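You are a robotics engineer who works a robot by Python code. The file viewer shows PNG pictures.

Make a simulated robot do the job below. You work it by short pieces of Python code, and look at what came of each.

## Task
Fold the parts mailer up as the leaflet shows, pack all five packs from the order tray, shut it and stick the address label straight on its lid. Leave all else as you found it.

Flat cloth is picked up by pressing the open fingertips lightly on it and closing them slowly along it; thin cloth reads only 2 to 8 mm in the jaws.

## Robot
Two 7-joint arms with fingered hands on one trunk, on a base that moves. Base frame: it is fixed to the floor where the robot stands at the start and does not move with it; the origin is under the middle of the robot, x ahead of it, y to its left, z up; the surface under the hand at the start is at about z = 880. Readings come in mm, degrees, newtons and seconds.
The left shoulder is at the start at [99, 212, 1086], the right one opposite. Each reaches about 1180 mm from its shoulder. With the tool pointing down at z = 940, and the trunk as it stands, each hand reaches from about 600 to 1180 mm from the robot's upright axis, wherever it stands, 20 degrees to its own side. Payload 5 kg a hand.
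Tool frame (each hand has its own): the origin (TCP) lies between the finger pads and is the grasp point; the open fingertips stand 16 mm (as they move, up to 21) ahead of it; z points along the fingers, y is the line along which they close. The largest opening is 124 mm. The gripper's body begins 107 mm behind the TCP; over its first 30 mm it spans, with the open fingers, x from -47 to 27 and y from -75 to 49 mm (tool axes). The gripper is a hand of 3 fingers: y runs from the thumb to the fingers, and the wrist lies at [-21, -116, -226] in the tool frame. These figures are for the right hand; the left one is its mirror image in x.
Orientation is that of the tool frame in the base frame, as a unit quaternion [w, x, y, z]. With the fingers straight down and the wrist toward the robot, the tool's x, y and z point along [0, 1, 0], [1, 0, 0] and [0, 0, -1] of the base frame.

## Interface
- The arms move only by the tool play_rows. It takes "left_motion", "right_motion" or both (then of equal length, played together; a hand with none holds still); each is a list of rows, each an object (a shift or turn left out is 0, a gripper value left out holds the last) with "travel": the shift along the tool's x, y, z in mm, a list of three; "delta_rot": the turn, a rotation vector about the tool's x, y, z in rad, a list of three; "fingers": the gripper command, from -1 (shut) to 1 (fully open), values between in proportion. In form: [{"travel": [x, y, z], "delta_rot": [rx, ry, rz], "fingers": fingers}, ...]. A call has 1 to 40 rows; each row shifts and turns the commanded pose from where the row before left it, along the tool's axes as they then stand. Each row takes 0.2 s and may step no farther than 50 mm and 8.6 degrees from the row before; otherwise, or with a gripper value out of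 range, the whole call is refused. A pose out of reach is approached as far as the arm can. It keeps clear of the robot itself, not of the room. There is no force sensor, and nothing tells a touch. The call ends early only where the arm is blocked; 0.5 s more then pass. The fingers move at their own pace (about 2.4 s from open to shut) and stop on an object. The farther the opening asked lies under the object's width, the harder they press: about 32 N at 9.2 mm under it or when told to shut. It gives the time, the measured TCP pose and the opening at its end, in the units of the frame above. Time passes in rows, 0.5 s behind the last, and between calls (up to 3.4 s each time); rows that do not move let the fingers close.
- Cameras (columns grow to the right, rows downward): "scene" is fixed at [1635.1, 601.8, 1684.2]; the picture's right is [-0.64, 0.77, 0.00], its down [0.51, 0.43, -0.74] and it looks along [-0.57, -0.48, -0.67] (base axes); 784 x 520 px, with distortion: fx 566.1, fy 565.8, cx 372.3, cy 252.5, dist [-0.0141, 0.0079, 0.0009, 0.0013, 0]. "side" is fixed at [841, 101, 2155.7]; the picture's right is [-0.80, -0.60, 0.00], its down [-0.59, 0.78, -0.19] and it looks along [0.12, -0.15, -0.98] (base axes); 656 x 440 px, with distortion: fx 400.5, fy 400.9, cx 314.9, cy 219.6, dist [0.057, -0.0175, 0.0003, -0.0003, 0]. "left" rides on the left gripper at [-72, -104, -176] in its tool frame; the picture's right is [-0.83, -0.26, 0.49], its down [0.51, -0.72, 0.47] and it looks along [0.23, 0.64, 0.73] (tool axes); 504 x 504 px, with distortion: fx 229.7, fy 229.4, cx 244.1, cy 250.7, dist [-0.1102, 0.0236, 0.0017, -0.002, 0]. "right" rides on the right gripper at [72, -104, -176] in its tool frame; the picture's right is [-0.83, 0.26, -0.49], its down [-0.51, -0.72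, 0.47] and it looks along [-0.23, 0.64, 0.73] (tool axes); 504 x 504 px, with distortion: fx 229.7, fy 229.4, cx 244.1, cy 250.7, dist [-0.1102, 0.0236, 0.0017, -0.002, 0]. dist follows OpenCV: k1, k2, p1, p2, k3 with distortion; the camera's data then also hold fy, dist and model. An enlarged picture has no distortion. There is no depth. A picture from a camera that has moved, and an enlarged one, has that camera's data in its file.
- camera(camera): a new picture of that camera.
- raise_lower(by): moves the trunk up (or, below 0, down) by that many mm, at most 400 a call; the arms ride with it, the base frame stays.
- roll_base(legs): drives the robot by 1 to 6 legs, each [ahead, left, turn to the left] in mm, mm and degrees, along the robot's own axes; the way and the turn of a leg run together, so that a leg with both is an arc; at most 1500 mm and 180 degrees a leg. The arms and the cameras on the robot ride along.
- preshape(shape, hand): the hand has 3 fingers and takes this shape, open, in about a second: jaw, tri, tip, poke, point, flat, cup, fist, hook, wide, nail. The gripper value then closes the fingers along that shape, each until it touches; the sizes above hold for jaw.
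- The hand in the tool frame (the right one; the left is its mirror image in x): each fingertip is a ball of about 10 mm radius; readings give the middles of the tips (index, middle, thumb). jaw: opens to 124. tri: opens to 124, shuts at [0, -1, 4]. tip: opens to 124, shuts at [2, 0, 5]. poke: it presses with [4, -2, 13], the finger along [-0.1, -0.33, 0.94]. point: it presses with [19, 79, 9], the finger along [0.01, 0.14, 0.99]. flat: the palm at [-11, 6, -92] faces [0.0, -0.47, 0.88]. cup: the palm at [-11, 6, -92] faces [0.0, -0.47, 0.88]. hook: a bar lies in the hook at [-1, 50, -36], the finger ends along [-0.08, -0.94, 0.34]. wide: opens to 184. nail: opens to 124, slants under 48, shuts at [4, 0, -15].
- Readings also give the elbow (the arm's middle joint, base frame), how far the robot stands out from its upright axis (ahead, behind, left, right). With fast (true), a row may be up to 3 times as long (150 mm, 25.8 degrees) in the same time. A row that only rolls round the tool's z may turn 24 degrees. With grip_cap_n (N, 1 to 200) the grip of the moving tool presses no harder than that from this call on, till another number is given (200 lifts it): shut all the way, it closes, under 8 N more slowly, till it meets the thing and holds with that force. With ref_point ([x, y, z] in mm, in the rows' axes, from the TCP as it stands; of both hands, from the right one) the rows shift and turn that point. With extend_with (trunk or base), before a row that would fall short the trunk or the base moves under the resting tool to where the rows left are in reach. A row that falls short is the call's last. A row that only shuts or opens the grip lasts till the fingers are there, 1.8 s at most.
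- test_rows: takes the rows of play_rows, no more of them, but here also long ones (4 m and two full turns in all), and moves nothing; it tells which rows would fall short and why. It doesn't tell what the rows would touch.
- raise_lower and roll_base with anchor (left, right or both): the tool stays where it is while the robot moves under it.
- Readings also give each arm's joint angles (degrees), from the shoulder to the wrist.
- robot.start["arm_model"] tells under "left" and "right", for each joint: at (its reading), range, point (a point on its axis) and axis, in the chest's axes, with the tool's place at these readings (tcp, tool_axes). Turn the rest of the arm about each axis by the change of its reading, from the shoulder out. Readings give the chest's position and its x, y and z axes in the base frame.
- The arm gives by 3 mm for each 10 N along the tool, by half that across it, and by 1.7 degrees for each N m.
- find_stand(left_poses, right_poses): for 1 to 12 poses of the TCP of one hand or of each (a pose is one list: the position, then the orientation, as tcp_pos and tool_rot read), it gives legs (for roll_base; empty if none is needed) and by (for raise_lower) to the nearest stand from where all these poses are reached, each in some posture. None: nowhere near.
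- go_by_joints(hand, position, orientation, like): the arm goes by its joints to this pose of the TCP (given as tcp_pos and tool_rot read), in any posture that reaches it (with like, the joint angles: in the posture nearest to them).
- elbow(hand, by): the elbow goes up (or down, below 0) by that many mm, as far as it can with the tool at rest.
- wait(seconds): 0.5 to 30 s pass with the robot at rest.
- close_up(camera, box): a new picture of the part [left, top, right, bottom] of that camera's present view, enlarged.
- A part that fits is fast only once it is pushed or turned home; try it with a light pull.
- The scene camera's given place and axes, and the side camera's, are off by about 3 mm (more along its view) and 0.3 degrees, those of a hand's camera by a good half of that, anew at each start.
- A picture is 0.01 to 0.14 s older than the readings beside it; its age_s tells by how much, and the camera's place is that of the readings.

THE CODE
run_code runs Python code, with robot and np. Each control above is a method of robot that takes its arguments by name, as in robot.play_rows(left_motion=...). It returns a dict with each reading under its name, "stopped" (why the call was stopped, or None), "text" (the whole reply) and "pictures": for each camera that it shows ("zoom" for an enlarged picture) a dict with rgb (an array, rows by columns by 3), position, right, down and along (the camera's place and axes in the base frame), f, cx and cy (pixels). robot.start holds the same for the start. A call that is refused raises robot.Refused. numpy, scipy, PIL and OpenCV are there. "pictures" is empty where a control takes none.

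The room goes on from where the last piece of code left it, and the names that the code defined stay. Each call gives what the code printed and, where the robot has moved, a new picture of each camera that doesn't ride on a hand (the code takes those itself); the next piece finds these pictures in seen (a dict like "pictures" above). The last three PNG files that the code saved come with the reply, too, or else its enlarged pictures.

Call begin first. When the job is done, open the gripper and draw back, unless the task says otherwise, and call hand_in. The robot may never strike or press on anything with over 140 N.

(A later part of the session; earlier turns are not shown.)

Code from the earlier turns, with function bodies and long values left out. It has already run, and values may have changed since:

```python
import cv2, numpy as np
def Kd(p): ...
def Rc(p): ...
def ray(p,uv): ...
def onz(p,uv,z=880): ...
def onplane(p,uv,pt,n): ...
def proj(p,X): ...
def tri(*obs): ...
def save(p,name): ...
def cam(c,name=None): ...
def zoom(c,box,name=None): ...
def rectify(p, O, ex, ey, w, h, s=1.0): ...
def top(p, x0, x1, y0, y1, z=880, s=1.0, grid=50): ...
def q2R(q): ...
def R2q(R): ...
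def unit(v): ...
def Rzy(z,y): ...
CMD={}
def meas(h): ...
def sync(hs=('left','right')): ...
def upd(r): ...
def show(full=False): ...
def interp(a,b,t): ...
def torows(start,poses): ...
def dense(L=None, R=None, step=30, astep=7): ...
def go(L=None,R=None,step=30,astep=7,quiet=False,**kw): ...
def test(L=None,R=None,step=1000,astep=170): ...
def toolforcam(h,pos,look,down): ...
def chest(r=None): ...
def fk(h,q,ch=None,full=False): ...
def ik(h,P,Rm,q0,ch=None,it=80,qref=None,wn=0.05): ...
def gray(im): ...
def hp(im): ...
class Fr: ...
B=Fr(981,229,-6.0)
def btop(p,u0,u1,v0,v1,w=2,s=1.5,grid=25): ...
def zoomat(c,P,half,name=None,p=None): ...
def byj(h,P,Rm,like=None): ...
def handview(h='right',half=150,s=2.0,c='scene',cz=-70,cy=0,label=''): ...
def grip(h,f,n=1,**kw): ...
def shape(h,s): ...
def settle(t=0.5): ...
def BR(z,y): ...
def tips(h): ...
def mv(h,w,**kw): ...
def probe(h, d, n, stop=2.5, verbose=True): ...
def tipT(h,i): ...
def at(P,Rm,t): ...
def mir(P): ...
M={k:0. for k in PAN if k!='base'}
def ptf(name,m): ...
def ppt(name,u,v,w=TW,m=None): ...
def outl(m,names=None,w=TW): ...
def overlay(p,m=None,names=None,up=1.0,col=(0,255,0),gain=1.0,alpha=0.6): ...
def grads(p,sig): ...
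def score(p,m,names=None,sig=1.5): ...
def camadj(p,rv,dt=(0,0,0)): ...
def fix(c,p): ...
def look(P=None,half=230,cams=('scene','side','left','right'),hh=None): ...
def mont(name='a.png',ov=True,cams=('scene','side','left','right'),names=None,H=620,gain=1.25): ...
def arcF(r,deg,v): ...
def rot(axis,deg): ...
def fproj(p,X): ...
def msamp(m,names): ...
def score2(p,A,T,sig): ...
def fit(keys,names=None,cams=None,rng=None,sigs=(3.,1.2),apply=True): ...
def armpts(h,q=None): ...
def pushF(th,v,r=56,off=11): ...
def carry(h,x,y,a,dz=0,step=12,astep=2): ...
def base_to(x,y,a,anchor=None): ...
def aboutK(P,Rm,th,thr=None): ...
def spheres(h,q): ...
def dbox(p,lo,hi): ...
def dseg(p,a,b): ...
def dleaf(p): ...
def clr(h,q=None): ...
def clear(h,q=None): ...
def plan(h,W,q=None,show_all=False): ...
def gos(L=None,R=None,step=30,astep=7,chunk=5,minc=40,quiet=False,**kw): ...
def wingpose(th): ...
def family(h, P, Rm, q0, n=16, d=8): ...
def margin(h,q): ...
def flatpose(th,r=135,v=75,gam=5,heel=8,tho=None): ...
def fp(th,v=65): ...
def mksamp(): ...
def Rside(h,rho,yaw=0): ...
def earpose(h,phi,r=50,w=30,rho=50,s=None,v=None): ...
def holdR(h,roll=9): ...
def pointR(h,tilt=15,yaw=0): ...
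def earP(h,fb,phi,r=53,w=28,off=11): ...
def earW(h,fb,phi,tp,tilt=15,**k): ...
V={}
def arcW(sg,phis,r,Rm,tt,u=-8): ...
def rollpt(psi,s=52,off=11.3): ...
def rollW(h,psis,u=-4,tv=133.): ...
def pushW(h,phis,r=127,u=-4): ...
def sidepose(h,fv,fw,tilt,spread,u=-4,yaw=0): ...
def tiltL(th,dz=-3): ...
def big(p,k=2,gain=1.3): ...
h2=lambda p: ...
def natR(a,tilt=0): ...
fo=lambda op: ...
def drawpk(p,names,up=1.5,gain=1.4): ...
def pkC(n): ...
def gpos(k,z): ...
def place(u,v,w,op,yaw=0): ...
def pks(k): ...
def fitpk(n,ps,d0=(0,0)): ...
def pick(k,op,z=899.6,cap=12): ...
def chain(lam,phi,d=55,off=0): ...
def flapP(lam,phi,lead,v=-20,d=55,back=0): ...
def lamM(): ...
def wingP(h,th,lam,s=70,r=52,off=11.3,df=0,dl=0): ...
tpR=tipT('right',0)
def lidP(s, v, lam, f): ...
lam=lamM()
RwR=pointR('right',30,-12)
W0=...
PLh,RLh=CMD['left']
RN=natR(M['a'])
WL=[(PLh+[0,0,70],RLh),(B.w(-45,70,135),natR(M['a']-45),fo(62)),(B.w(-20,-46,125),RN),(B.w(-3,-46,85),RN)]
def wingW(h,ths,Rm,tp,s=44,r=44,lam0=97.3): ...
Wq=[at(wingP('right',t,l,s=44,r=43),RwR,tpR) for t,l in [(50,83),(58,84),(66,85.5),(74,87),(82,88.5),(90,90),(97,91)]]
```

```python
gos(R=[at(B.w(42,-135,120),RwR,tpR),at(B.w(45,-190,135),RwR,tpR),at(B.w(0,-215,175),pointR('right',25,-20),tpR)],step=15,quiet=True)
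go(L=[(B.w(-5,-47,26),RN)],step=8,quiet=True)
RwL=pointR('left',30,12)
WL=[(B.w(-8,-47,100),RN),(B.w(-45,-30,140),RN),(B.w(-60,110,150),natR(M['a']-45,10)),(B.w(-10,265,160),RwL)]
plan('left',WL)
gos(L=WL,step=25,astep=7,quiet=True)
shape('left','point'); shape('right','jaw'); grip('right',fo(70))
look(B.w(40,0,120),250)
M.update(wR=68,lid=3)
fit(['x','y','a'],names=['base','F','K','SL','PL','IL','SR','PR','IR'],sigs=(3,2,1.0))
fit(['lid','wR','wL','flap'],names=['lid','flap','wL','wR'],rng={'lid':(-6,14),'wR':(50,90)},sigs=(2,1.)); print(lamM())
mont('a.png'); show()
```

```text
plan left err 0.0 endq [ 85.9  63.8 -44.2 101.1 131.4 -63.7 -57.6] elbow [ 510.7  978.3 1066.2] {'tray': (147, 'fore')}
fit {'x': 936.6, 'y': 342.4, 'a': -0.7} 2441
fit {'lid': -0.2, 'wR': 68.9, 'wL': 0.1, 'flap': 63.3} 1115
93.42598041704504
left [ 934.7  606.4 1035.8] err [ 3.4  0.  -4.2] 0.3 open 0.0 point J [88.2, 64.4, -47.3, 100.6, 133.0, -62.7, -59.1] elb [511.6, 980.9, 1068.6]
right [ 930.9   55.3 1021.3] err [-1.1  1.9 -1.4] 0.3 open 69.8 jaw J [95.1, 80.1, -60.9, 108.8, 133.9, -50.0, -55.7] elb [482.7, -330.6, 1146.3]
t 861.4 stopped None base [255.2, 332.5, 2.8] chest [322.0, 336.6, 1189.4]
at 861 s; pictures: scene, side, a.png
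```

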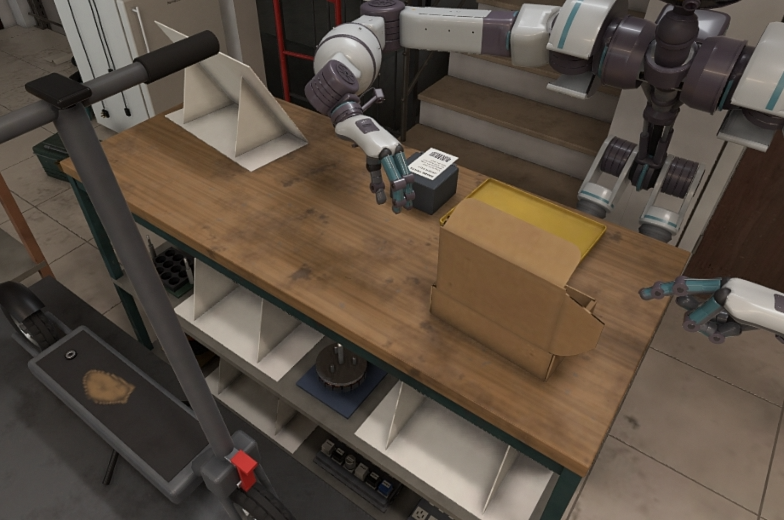

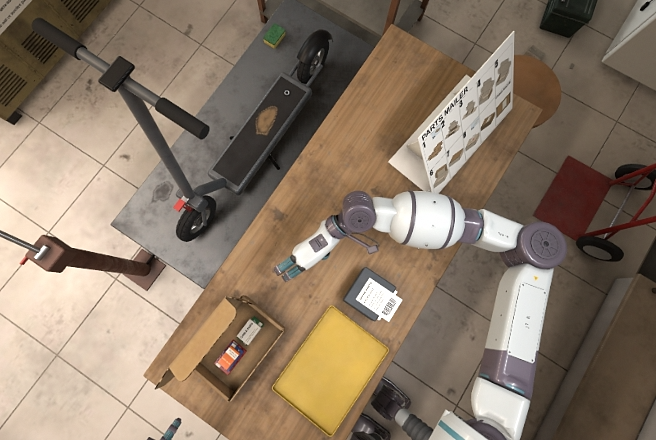

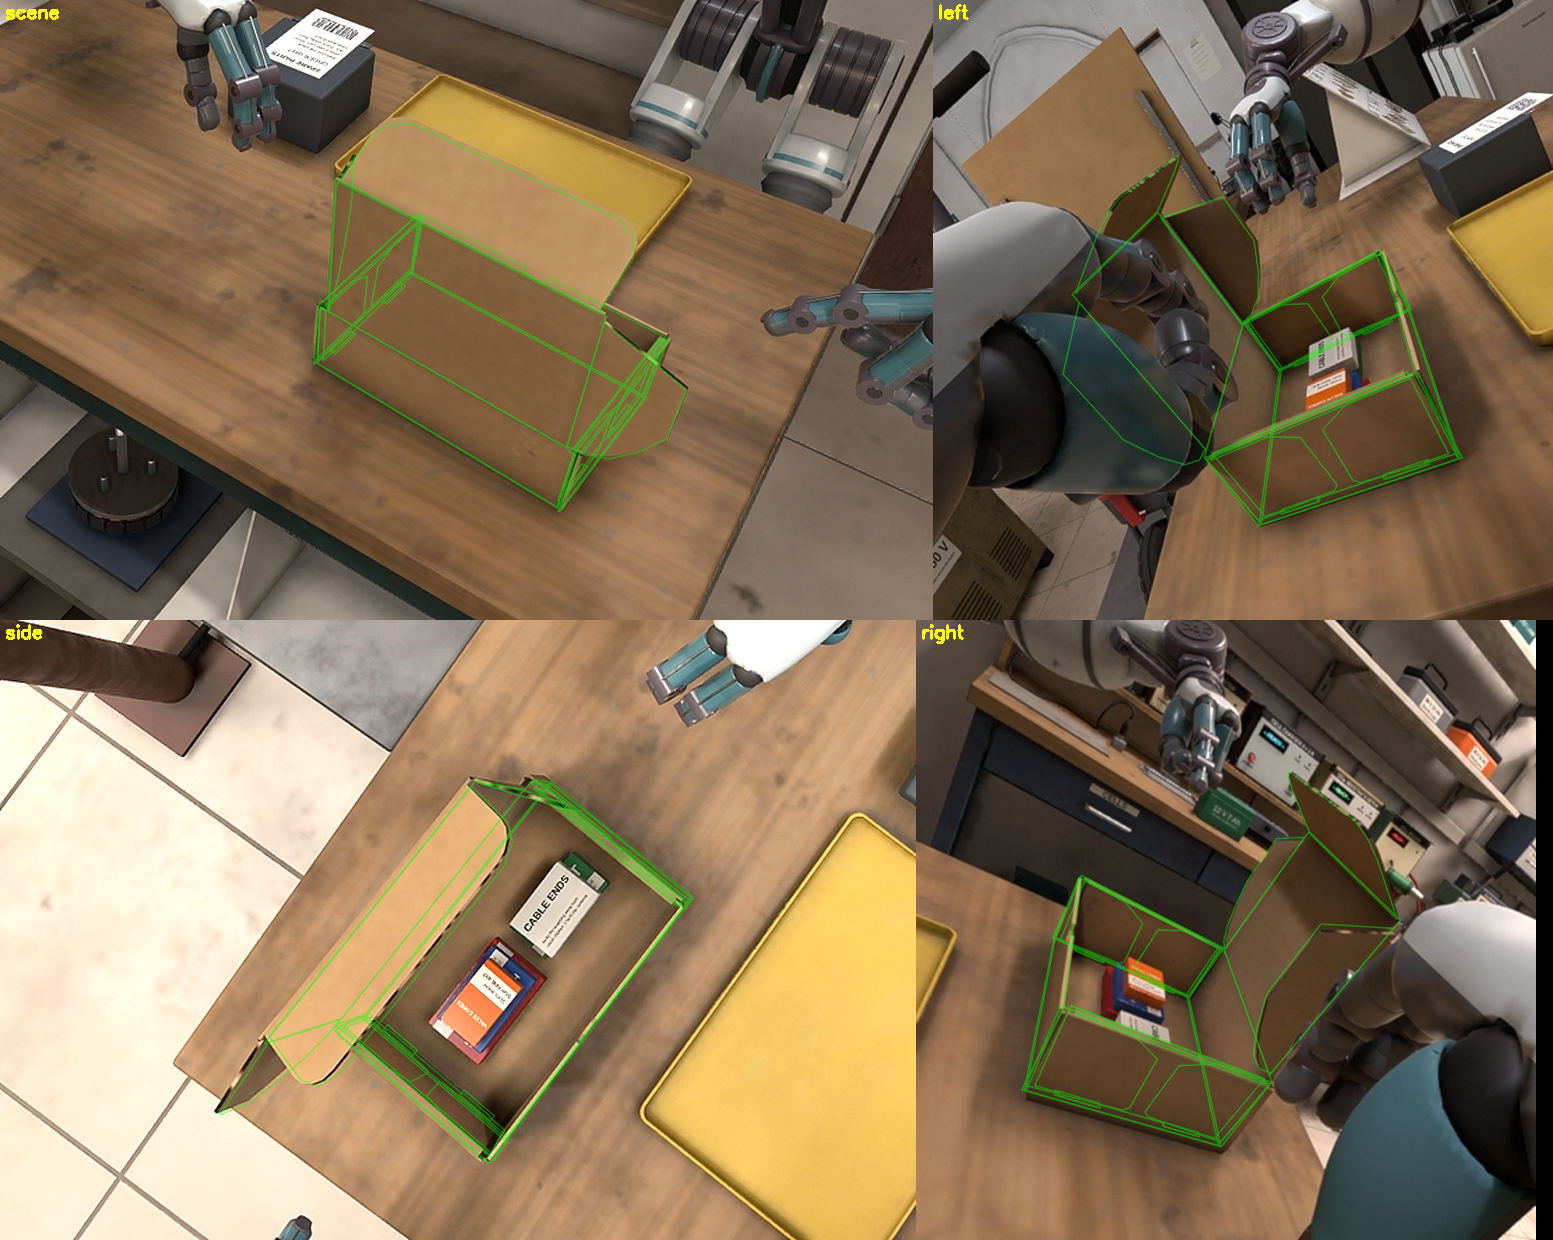

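```python
save(btop(V['side'],-100,110,-140,140,w=18,s=3,grid=25),'b.png')
RN=natR(M['a']); lam=lamM(); tpL=tipT('left',0); RwL=pointR('left',30,12); print(tpL)
WR=[(B.w(-70,-170,160),natR(M['a']+45,10)),(B.w(-60,0,140),RN),(B.w(-22,44,125),RN,fo(67)),(B.w(-4,44,90),RN)]
plan('right',WR+[(B.w(-4,44,10),RN)])
gos(R=WR,step=25,astep=7,quiet=True)
W0=[at(B.w(112,225,135),RwL,tpL),at(wingP('left',0,lam,s=44,r=44,df=-10),RwL,tpL)]
plan('left',W0)
gos(L=W0,step=25)
look(B.w(30,50,80),200)
fit(['x','y','a'],names=['base','F','K','SL','PL','IL','SR','PR','IR'],sigs=(3,2,1.0))
print(B.b(tips('right')),B.b(tips('left'))[0])
mont('a.png')
```

```text
[-18.9  77.5  -0.1]
plan right err 0.0 endq [107.9  31.9 -83.5 119.1  42.6 -93.9  86.9] elbow [ 776.1  -73.6 1083.8] {'table': (107, 'wrist'), 'disp': (55, 'elbow'), 'tray': (102, 'wrist')}
plan left err 0.0 endq [ 90.7  49.  -52.   82.3 126.9 -65.1 -65.4] elbow [ 609.1  907.7 1030.1] {}
left [1048.6  564.3  958.5] err [ 0.4 -0.4 -1.6] 0.2 open 0.0 point J [90.8, 48.9, -51.9, 81.9, 127.2, -65.4, -65.9] elb [608.5, 905.2, 1025.1]
right [936.7 389.3 970.8] err [3.6 2.8 0.8] 0.2 open 66.8 jaw J [112.6, 31.0, -78.3, 119.3, 49.3, -98.4, 84.6] elb [786.2, -67.5, 1120.6]
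t 871.2 stopped None base [255.2, 332.5, 2.8] chest [322.8, 337.5, 1188.9]
left {}
fit {'x': 938.5, 'y': 340.3, 'a': 0.5} 1895
[[ 41.5  55.7  86. ]
 [ 40.5  33.4  86. ]
 [-45.5  49.8  86.7]] [105.8 153.8 117.5]
at 871 s; pictures: scene, side, b.png, a.png
```

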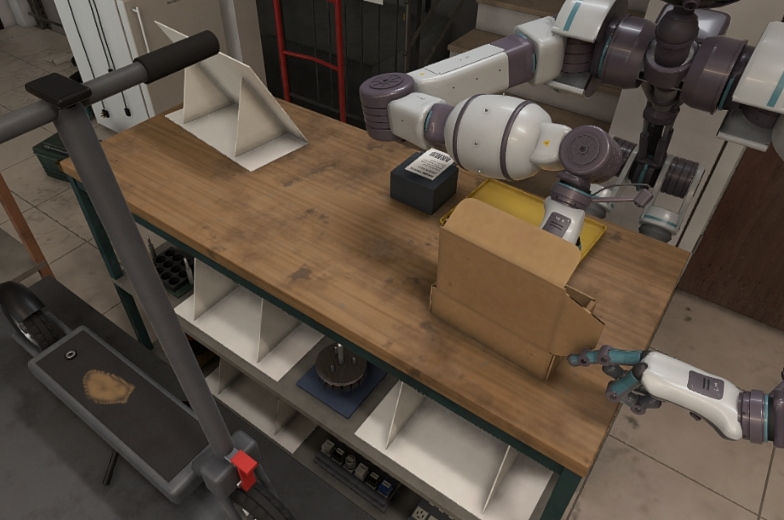

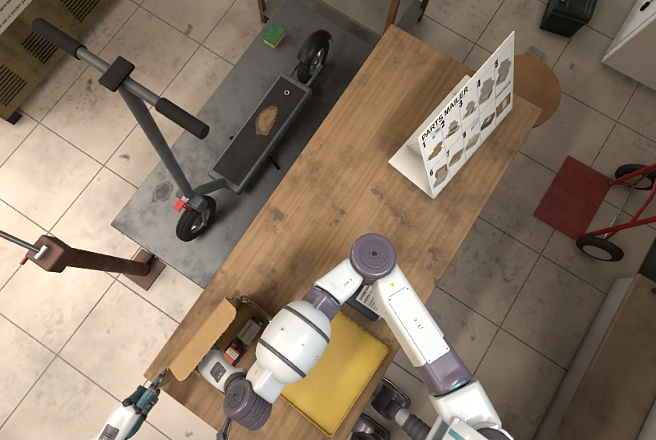

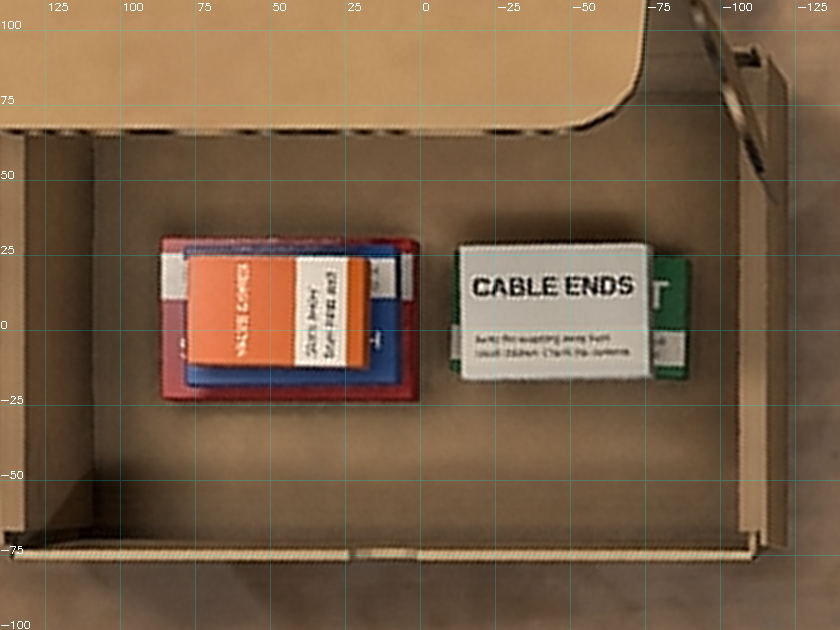

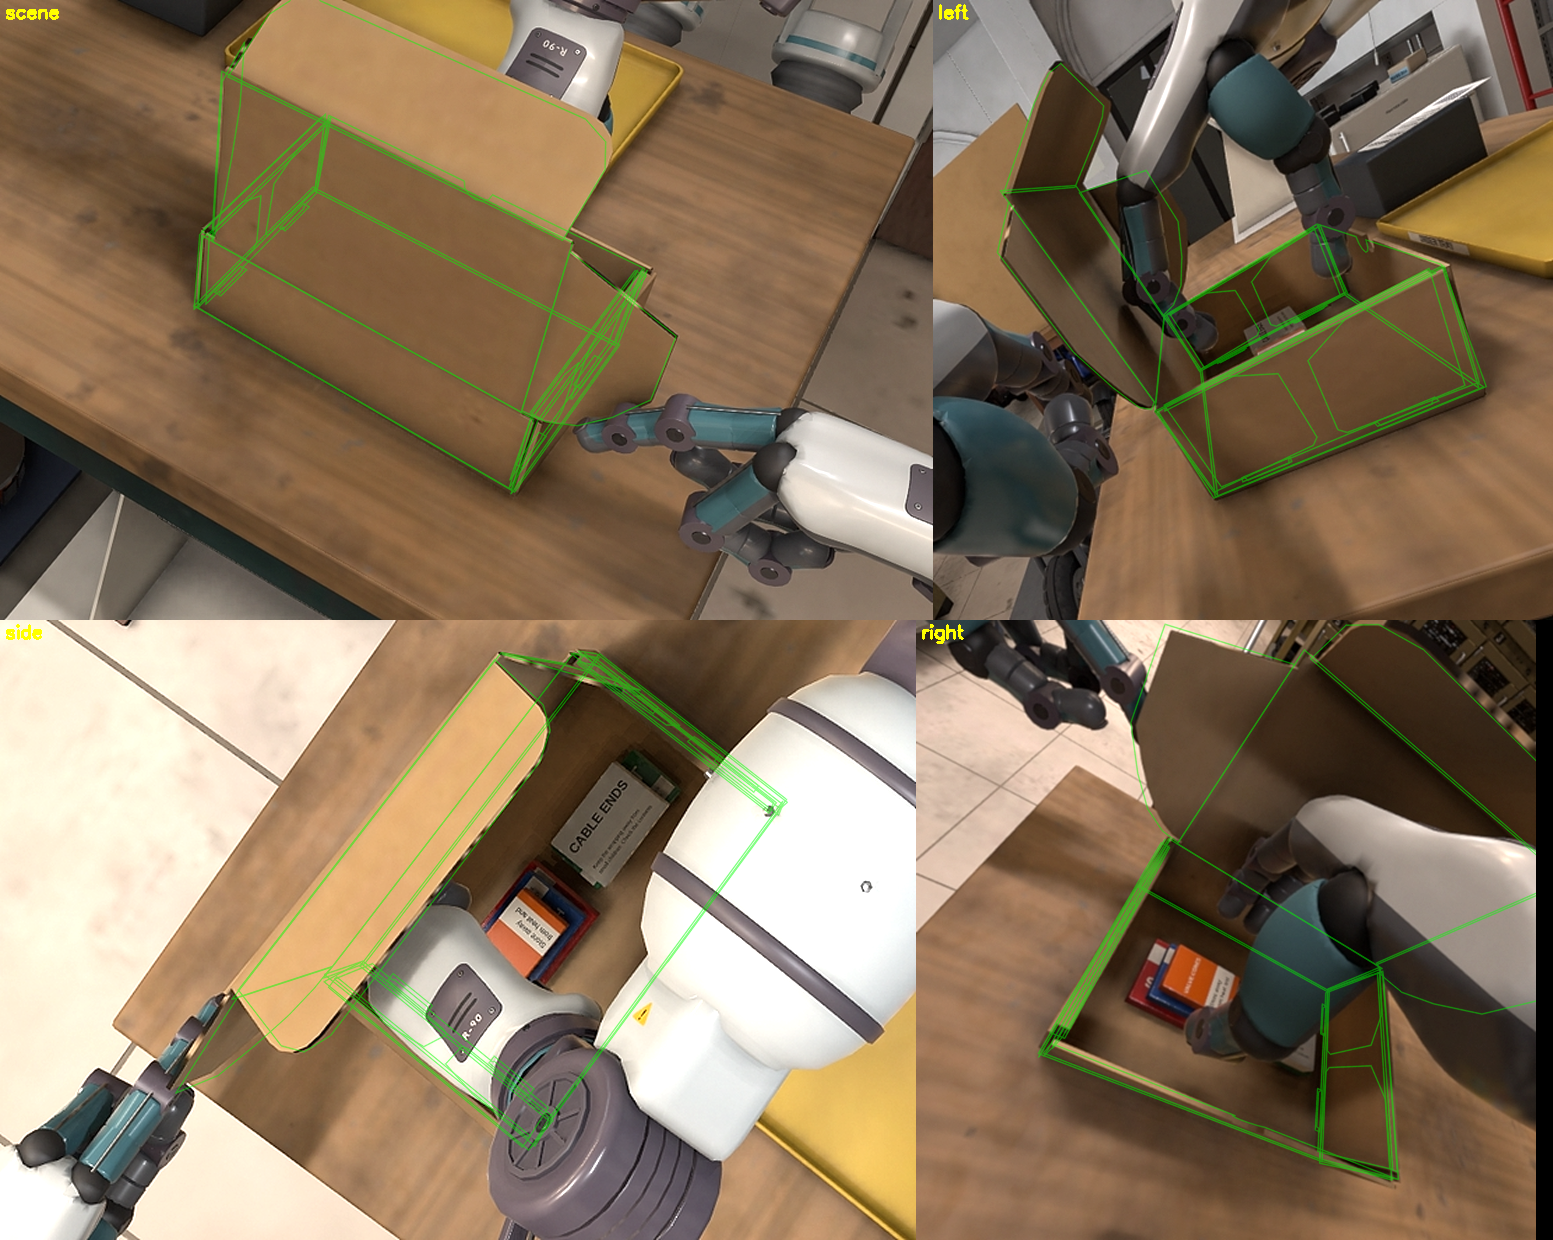

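```python
M.update(x=937.5,y=341,a=0.0);B.set(937.5,341,0.)
upd(robot.elbow(hand='right',by=50))
RN=natR(0)
gos(R=[(B.w(-4,44,45),RN),(B.w(-4,44,24),RN)],step=12,quiet=True)
go(R=[(B.w(-4,44,10),RN)],step=4,quiet=True); settle(0.5)
print(B.b(tips('right')),clr('right'))
Wq=[at(wingP('left',t,l,s=43,r=45),RwL,tpL) for t,l in [(0,93),(6,90),(12,87),(19,84),(26,82),(33,81),(40,80.5),(47,80.5)]]
gos(L=Wq,step=8,chunk=10)
look(B.w(60,80,130),190)
M.update(wL=42,lid=12)
fit(['x','y','a'],names=['base','F','K','SL','PL','IL','SR','PR','IR'],sigs=(2,1.0),apply=False)
fit(['lid','wL'],names=['lid','flap','wL','wR'],rng={'lid':(0,22),'wL':(15,70)},sigs=(2,1.))
print(B.b(tips('left'))[0],lamM())
mont('a.png')
```

```text
[[ 41.5  54.2  13.9]
 [ 40.9  31.8  13.8]
 [-45.4  47.1  14.6]] {'table': (115, 'wrist'), 'disp': (91, 'elbow'), 'tray': (110, 'wrist'), 'leaf': (256, 'elbow'), 'scoot': (421, 'fore')}
left [993.1 562.1 954. ] err [ 1.6  2.7 -1.7] 0.6 open 0.0 point J [86.9, 55.1, -51.4, 92.7, 127.9, -60.1, -63.2] elb [567.8, 940.3, 1029.5]
right [936.2 388.1 899. ] err [2.7 3.1 9. ] 0.3 open 66.8 jaw J [113.2, 32.2, -88.2, 119.0, 45.5, -90.7, 89.3] elb [781.9, -73.5, 1121.2]
t 877.9 stopped None base [255.2, 332.5, 2.8] chest [320.8, 336.2, 1189.9]
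left {}
fit {'x': 936.8, 'y': 342.0, 'a': -0.2} 1694
fit {'lid': 11.3, 'wL': 43.1} 827
[ 50.9 151.7 113.1] 81.88191408100528
at 878 s; pictures: scene, side, a.png
```

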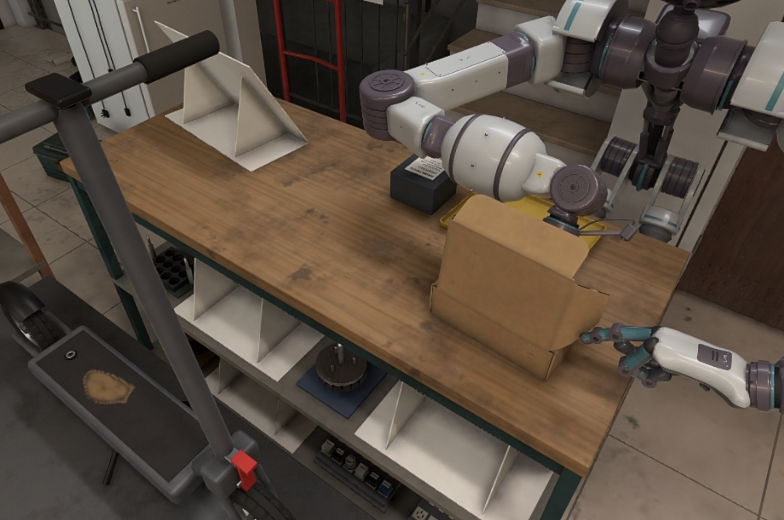

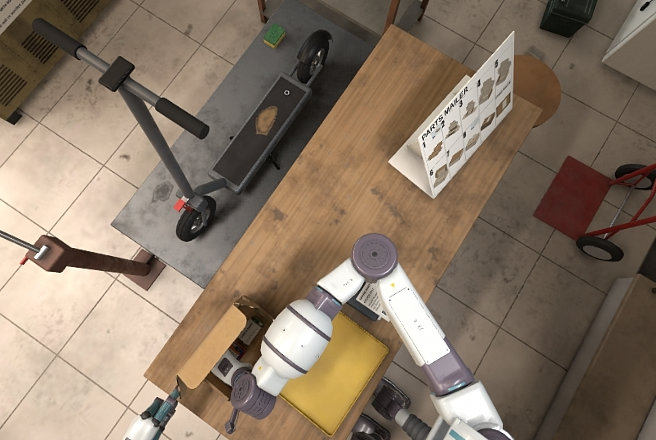

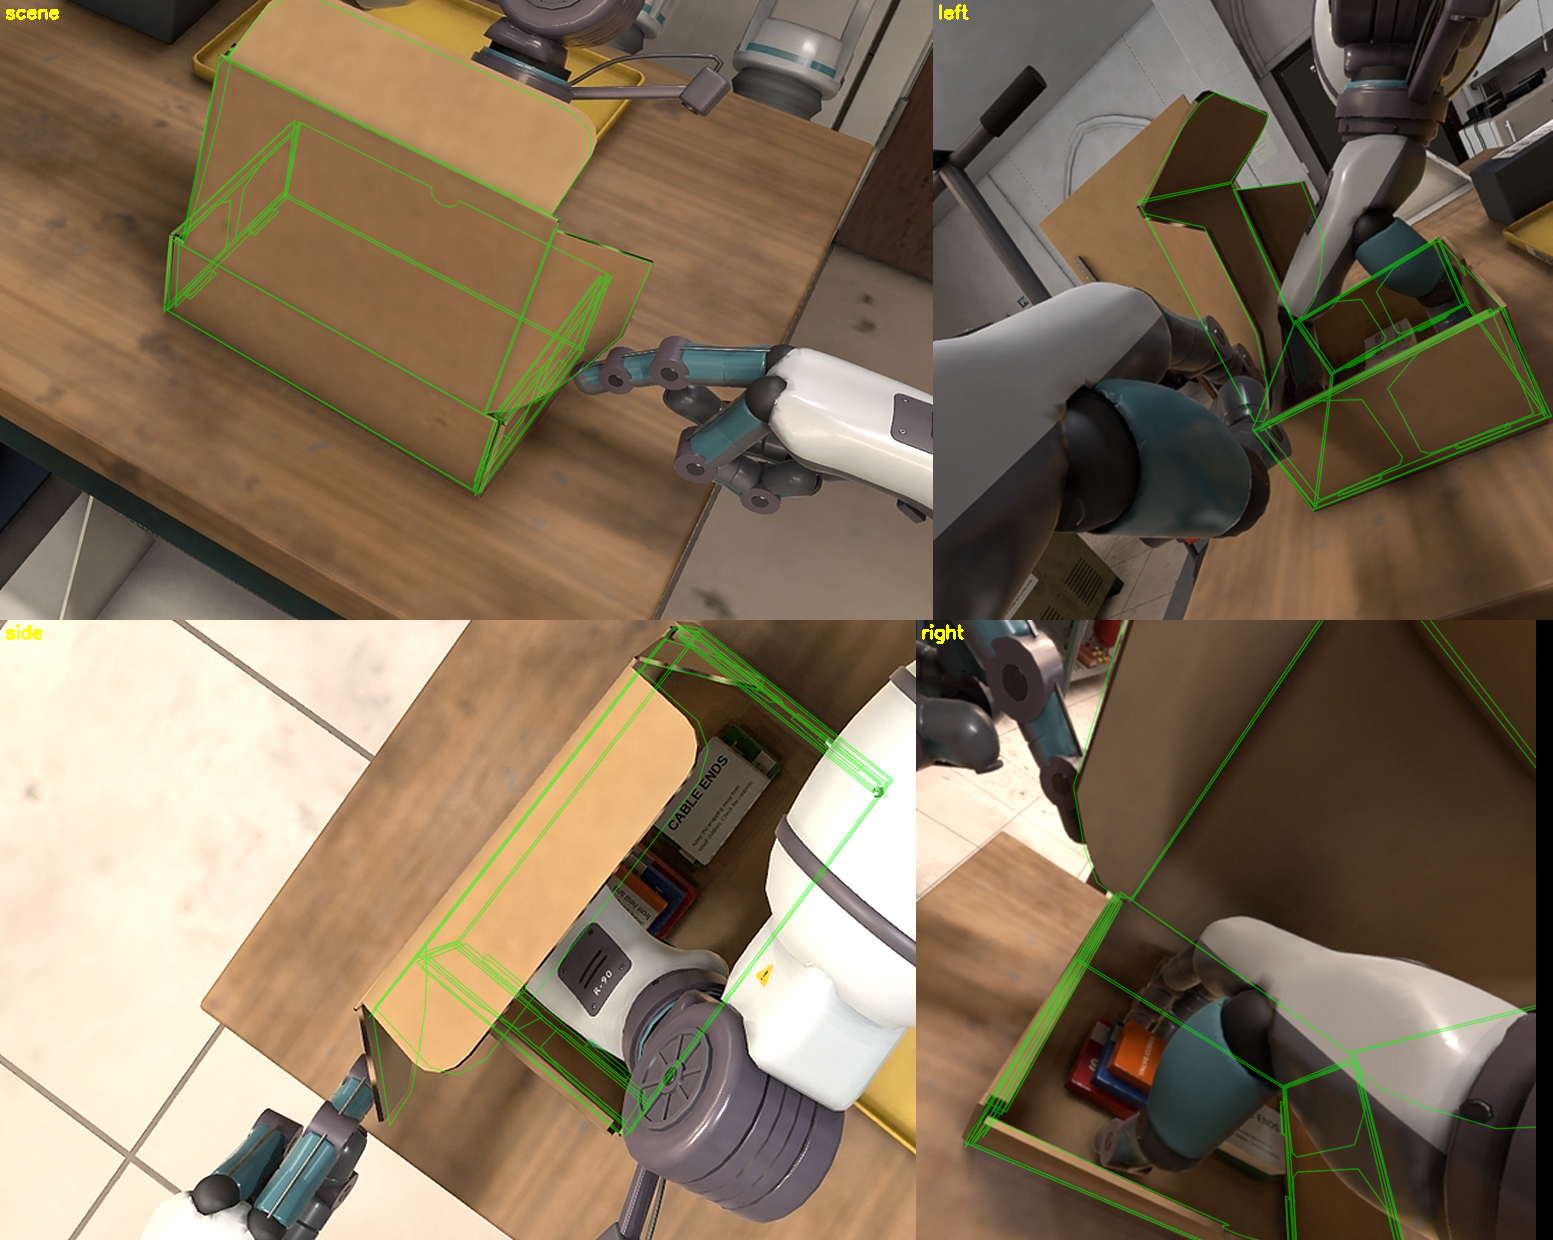

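```python
Wq=[at(wingP('left',t,l,s=45,r=44),RwL,tpL) for t,l in [(53,83),(60,84),(67,85.5),(75,87),(83,88.5),(91,90),(99,91),(104,91)]]
gos(L=Wq,step=6,chunk=10); settle(0.5)
look(B.w(60,80,130),170)
M.update(wL=98,lid=4)
fit(['lid','wL'],names=['lid','flap','wL','wR'],rng={'lid':(-6,18),'wL':(70,115)},sigs=(2,1.))
print(B.b(tips('left'))[0],lamM())
mont('b.png',H=450)
gos(L=[at(B.w(42,135,120),RwL,tpL),at(B.w(45,175,150),RwL,tpL)],step=15,quiet=True)
look(B.w(40,30,130),230)
M.update(wL=66,lid=2)
fit(['x','y','a'],names=['base','F','K','SL','PL','IL','SR','PR','IR'],sigs=(2,1.0))
fit(['lid','wR','wL','flap'],names=['lid','flap','wL','wR'],rng={'lid':(-6,14),'wL':(50,90)},sigs=(2,1.)); print(lamM())
mont('a.png')
```

```text
left [978.  522.2 962.4] err [-0.8  1.4 -0.8] 0.5 open 0.0 point J [87.3, 54.4, -52.6, 97.1, 125.9, -56.7, -59.5] elb [568.8, 935.8, 1030.2]
right [935.2 388.3 898.5] err [1.7 3.3 8.5] 0.5 open 66.8 jaw J [113.1, 32.3, -88.3, 119.0, 45.4, -90.4, 89.2] elb [782.9, -75.2, 1119.0]
t 881.1 stopped None base [255.2, 332.5, 2.8] chest [320.5, 337.7, 1189.6]
left {'table': (142, 'wrist')}
fit {'lid': 4.0, 'wL': 103.8} 732
[ 34.8 111.  121.6] 89.19608015003604
fit {'x': 937.3, 'y': 341.6, 'a': -0.4} 1872
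fit {'lid': 2.6, 'wR': 71.8, 'wL': 66.9, 'flap': 58.2} 956
90.5999572227171
at 884 s; pictures: scene, side, b.png, a.png
```

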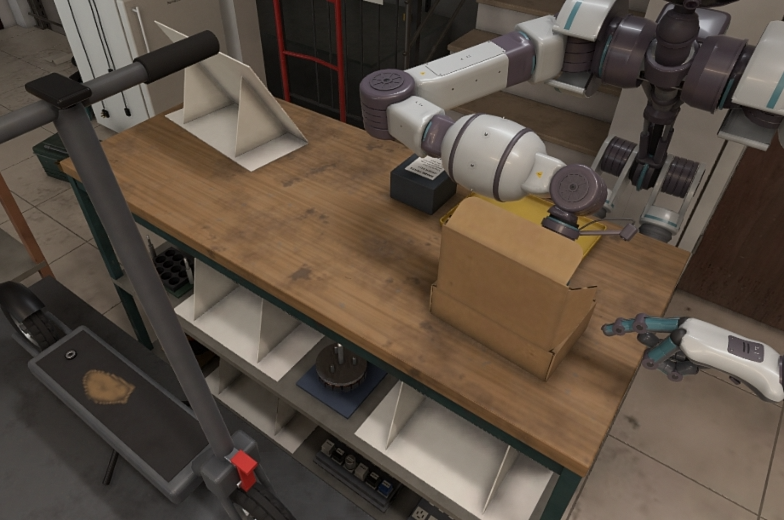

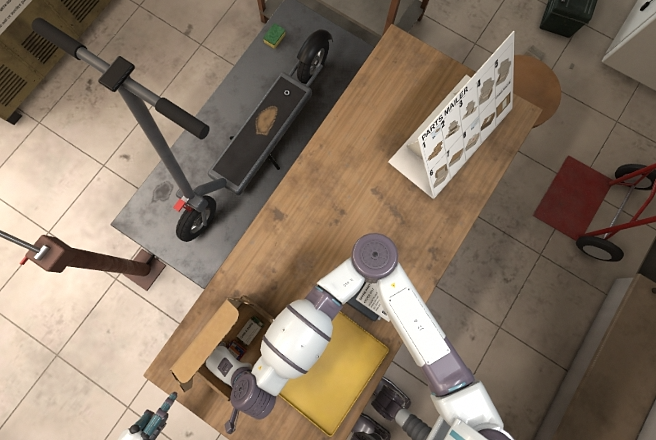

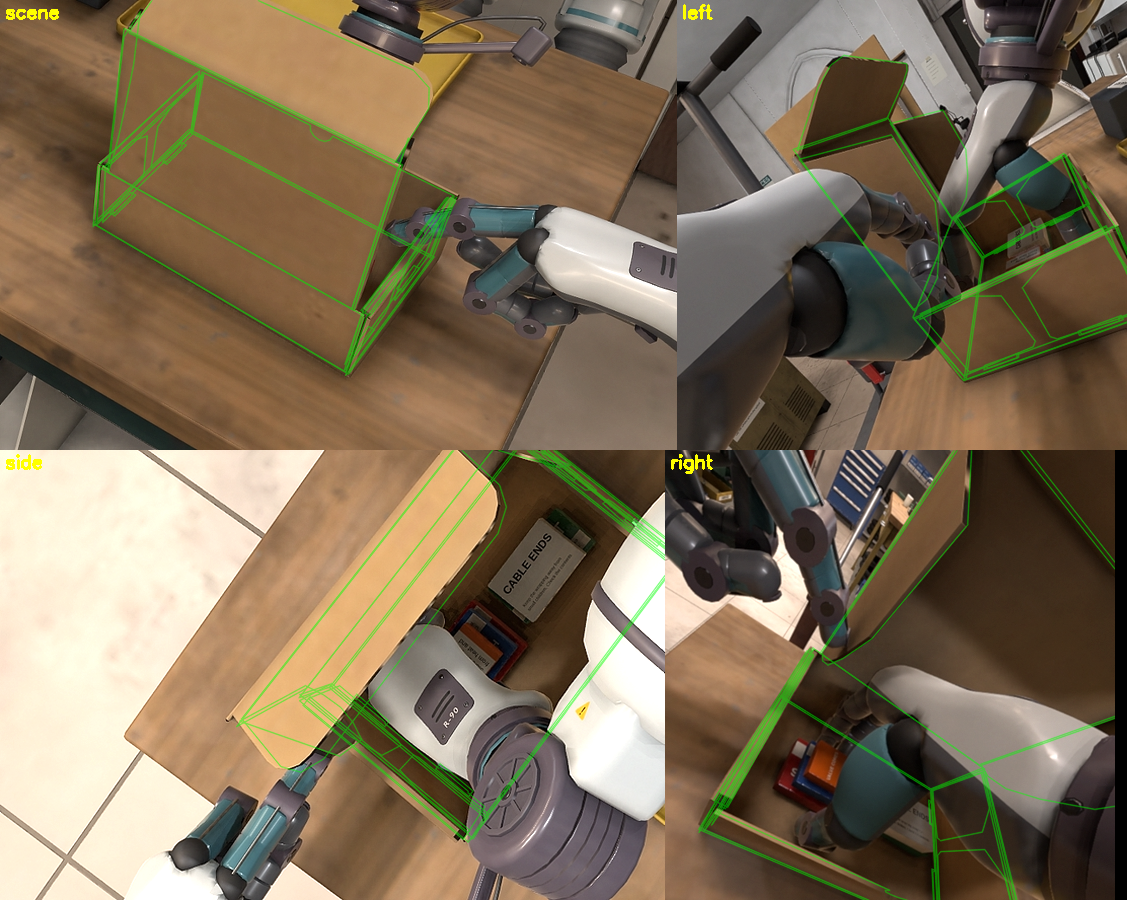

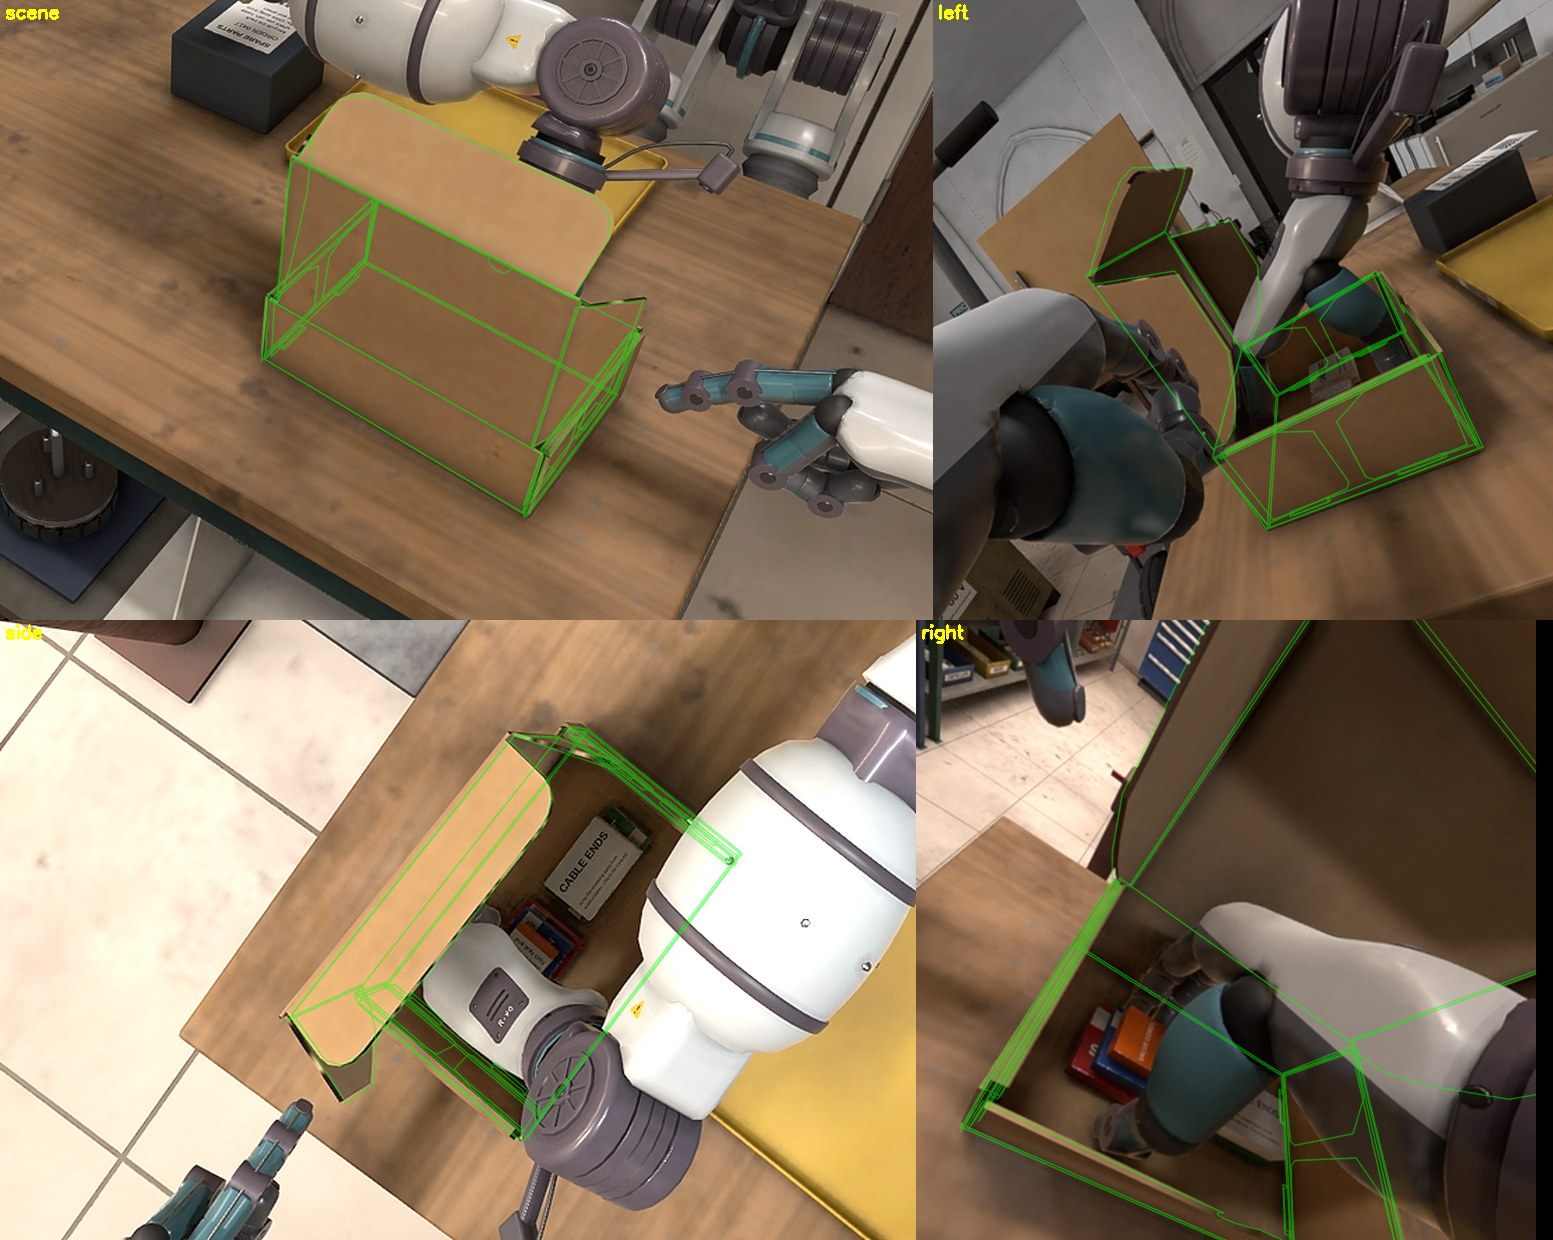

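```python
go(R=[(B.w(-4,44,26),RN)],step=8,quiet=True)
RwR=pointR('right',30,-8); RwL=pointR('left',30,8)
WR=[(B.w(-6,44,100),RN),(B.w(-50,30,135),RN),(B.w(-75,-130,150),natR(M['a']+45,10)),(B.w(-10,-265,160),RwR)]
plan('right',WR)
gos(R=WR,step=25,astep=7,quiet=True)
shape('right','point'); settle(0.5); tpR=tipT('right',0); print(tpR,tpL)
lam=lamM()
gos(L=[at(wingP('left',69,lam,s=104,r=50,dl=16),RwL,tpL)],R=[at(wingP('right',69,lam,s=104,r=50,dl=16),RwR,tpR)],step=20)
look(B.w(40,0,130),230)
fit(['x','y','a'],sigs=(2,1.0),cams=['left','right'],apply=False)
fit(['x','y','a'],sigs=(2,1.0))
fit(['lid','wR','wL','flap'],names=['lid','flap','wL','wR'],sigs=(2,1.)); print(lamM())
print(B.b(tips('left'))[0],B.b(tips('right'))[0])
mont('a.png')
```

```text
plan right err 0.0 endq [103.7  76.7 -69.7 104.  146.3 -57.6 -68.9] elbow [ 514.8 -322.9 1148.1] {'disp': (118, 'elbow'), 'tray': (148, 'wrist'), 'leaf': (122, 'fore')}
[19.5 77.3  0.8] [-18.9  77.5  -0.1]
left [ 989.5  565.2 1020.8] err [ 2.4  0.4 -1.1] 0.2 open 119.1 point J [91.3, 54.2, -49.7, 91.5, 129.3, -66.9, -60.9] elb [583.2, 936.3, 1052.9]
right [ 986.7  119.3 1022.3] err [ 1.7  1.8 -0.5] 0.2 open 0.2 point J [102.5, 67.3, -68.7, 96.6, 142.1, -57.1, -67.4] elb [579.5, -293.1, 1124.8]
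t 897.0 stopped None base [255.2, 332.5, 2.8] chest [322.1, 336.9, 1192.4]
left {}
right {'disp': (122, 'fore'), 'leaf': (131, 'fore')}
fit {'x': 939.0, 'y': 339.6, 'a': -0.5} 2275
fit {'x': 937.4, 'y': 342.7, 'a': -0.5} 3971
fit {'lid': 2.9, 'wR': 69.5, 'wL': 69.0, 'flap': 60.3} 1087
90.33048955593486
[ 41.7 153.6 179. ] [  41.2 -153.6  180.3]
at 897 s; pictures: scene, side, a.png
```

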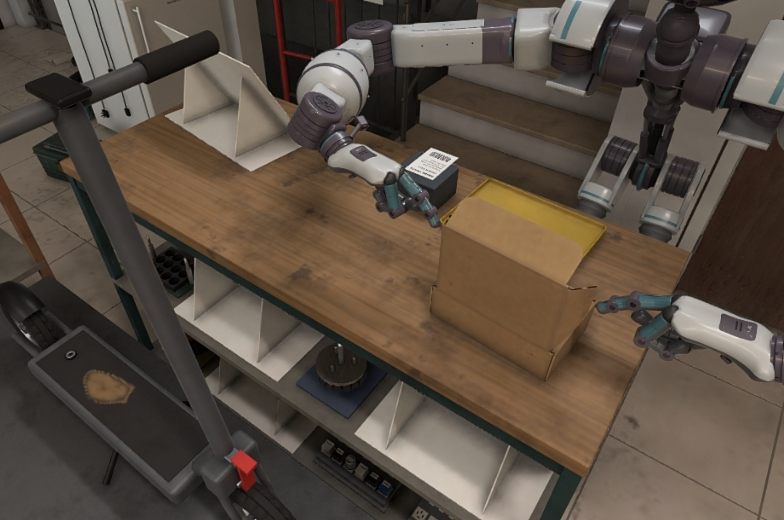

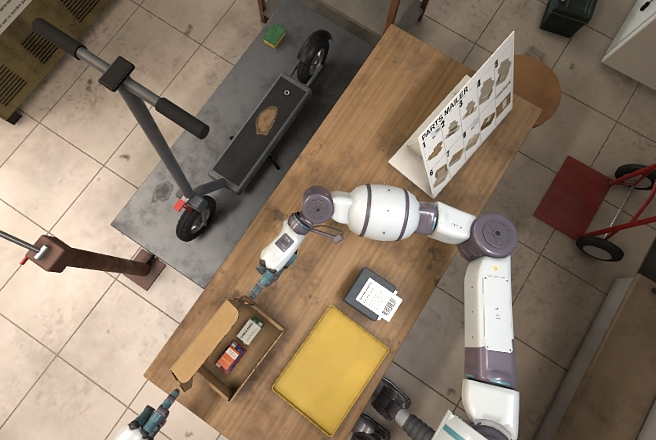

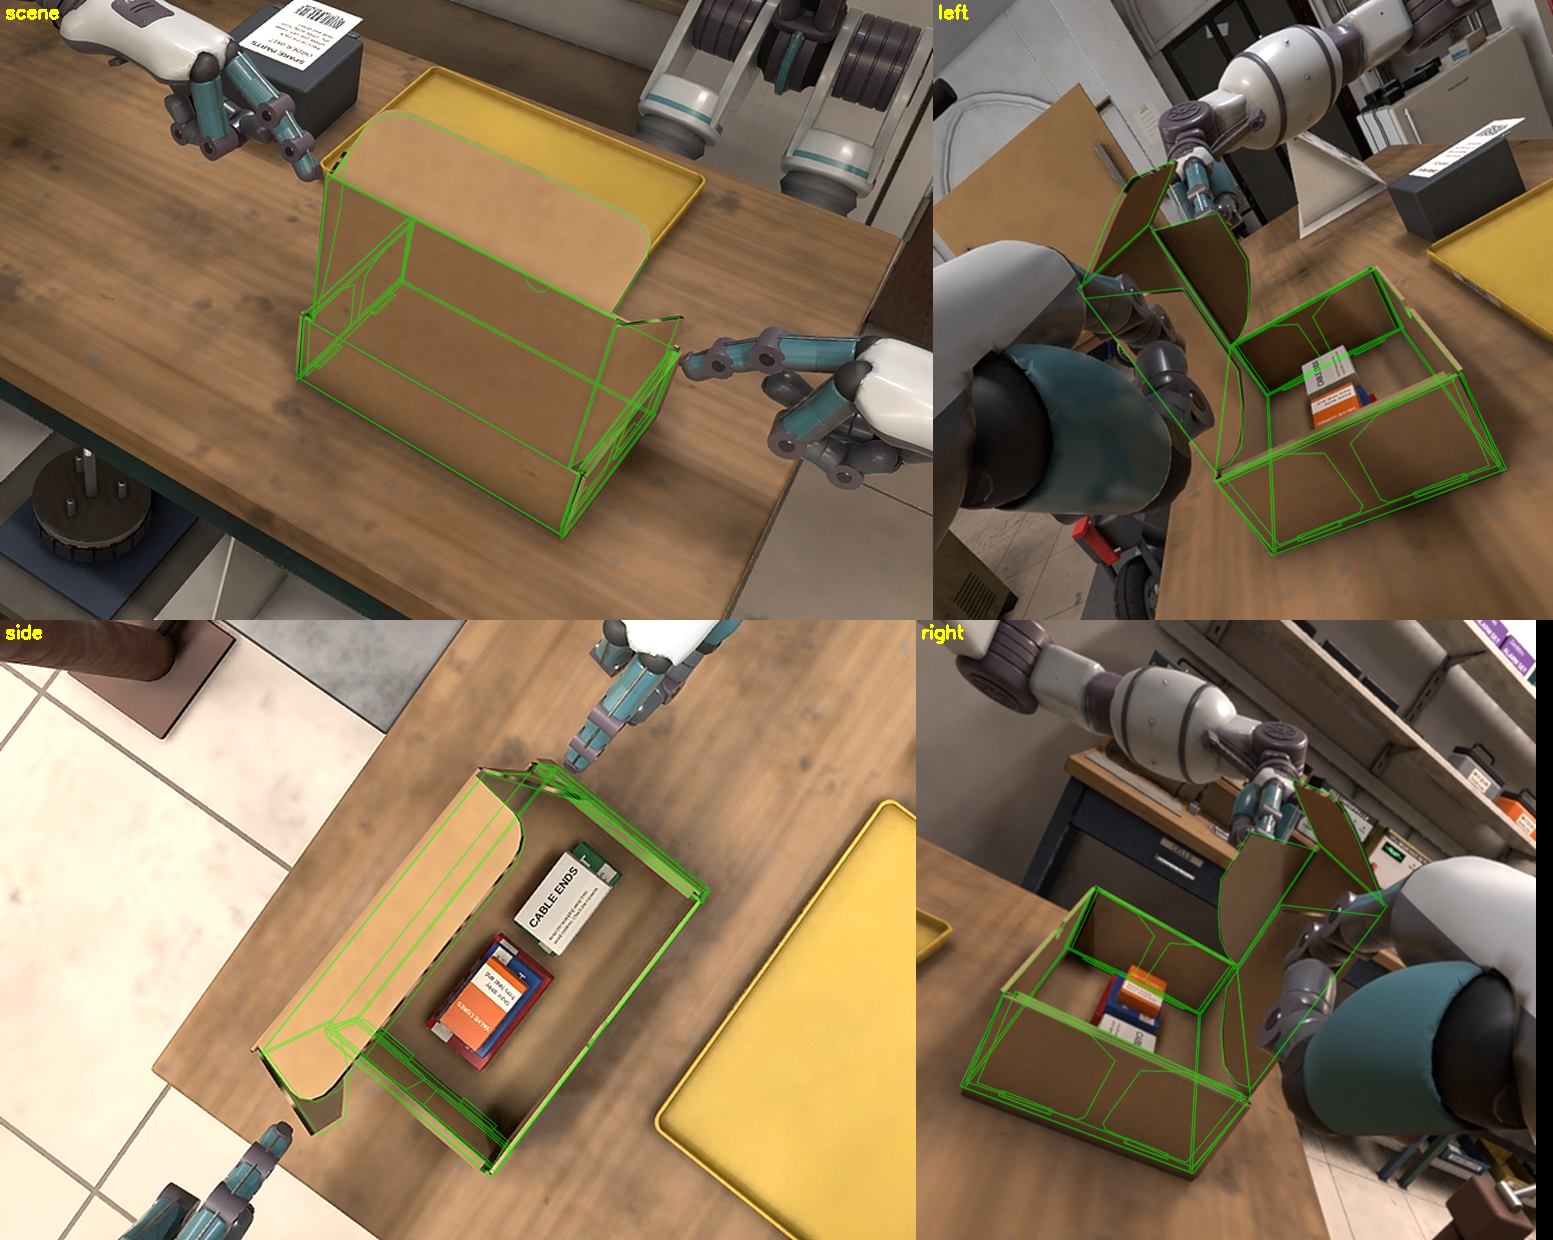

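```python
M.update(x=937.8,y=341.5,a=-0.5);B.set(937.8,341.5,-0.5)
def both(seq,s=104,r=50,step=6,**kw):
    L=[at(wingP('left',t,l,s=s,r=r,dl=dl),RwL,tpL) for t,l,dl in seq];R=[at(wingP('right',t,l,s=s,r=r,dl=dl),RwR,tpR) for t,l,dl in seq]
    return gos(L=L,R=R,step=step,chunk=10,**kw)
both([(69,90,1),(77,90,0),(85,90,0),(93,90,0),(100,90,0)],quiet=True); settle(0.5)
look(B.w(40,0,130),200); M.update(wL=99,wR=99)
fit(['x','y','a'],names=['base','F','K','SL','PL','IL','SR','PR','IR'],sigs=(2,1.0),apply=False)
fit(['lid','wR','wL'],names=['lid','flap','wL','wR'],rng={'lid':(-3,14),'wL':(88,110),'wR':(88,110)},sigs=(2,1.)); print(lamM())
mont('b.png',H=450)
both([(100,l,0) for l in (86,82,78,74,70)]); settle(0.5)
look(B.w(30,0,130),200); M.update(lid=22)
fit(['x','y','a'],names=['base','F','K','SL','PL','IL','SR','PR','IR'],sigs=(3,2,1.0),apply=False)
fit(['lid','wR','wL'],names=['lid','flap','wL','wR'],rng={'lid':(0,30)},sigs=(2,1.)); print(lamM())
print(B.b(tips('left'))[0],B.b(tips('right'))[0])
mont('a.png')
```

```text
fit {'x': 938.1, 'y': 342.2, 'a': -0.1} 2280
fit {'lid': 6.1, 'wR': 105.3, 'wL': 101.2} 975
87.11585770044039
left [946.9 523.8 994.2] err [ 1.4  0.8 -3.5] 0.3 open 0.0 point J [88.7, 56.9, -51.5, 101.1, 128.1, -59.5, -58.2] elb [557.8, 948.5, 1044.6]
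right [945.1 161.  996.5] err [ 1.9  1.4 -2.1] 0.2 open 118.9 point J [102.7, 69.4, -72.3, 105.6, 141.0, -49.2, -65.7] elb [570.0, -298.4, 1121.3]
t 903.1 stopped None base [255.2, 332.5, 2.8] chest [322.5, 336.6, 1188.2]
left {}
right {'disp': (94, 'fore')}
fit {'x': 939.7, 'y': 343.0, 'a': -0.5} 2431
fit {'lid': 3.5, 'wR': 104.4, 'wL': 100.2} 761
89.7150649932085
[ -1.2 113.5 153. ] [  -0.  -112.4  155.3]
at 904 s; pictures: scene, side, b.png, a.png
```

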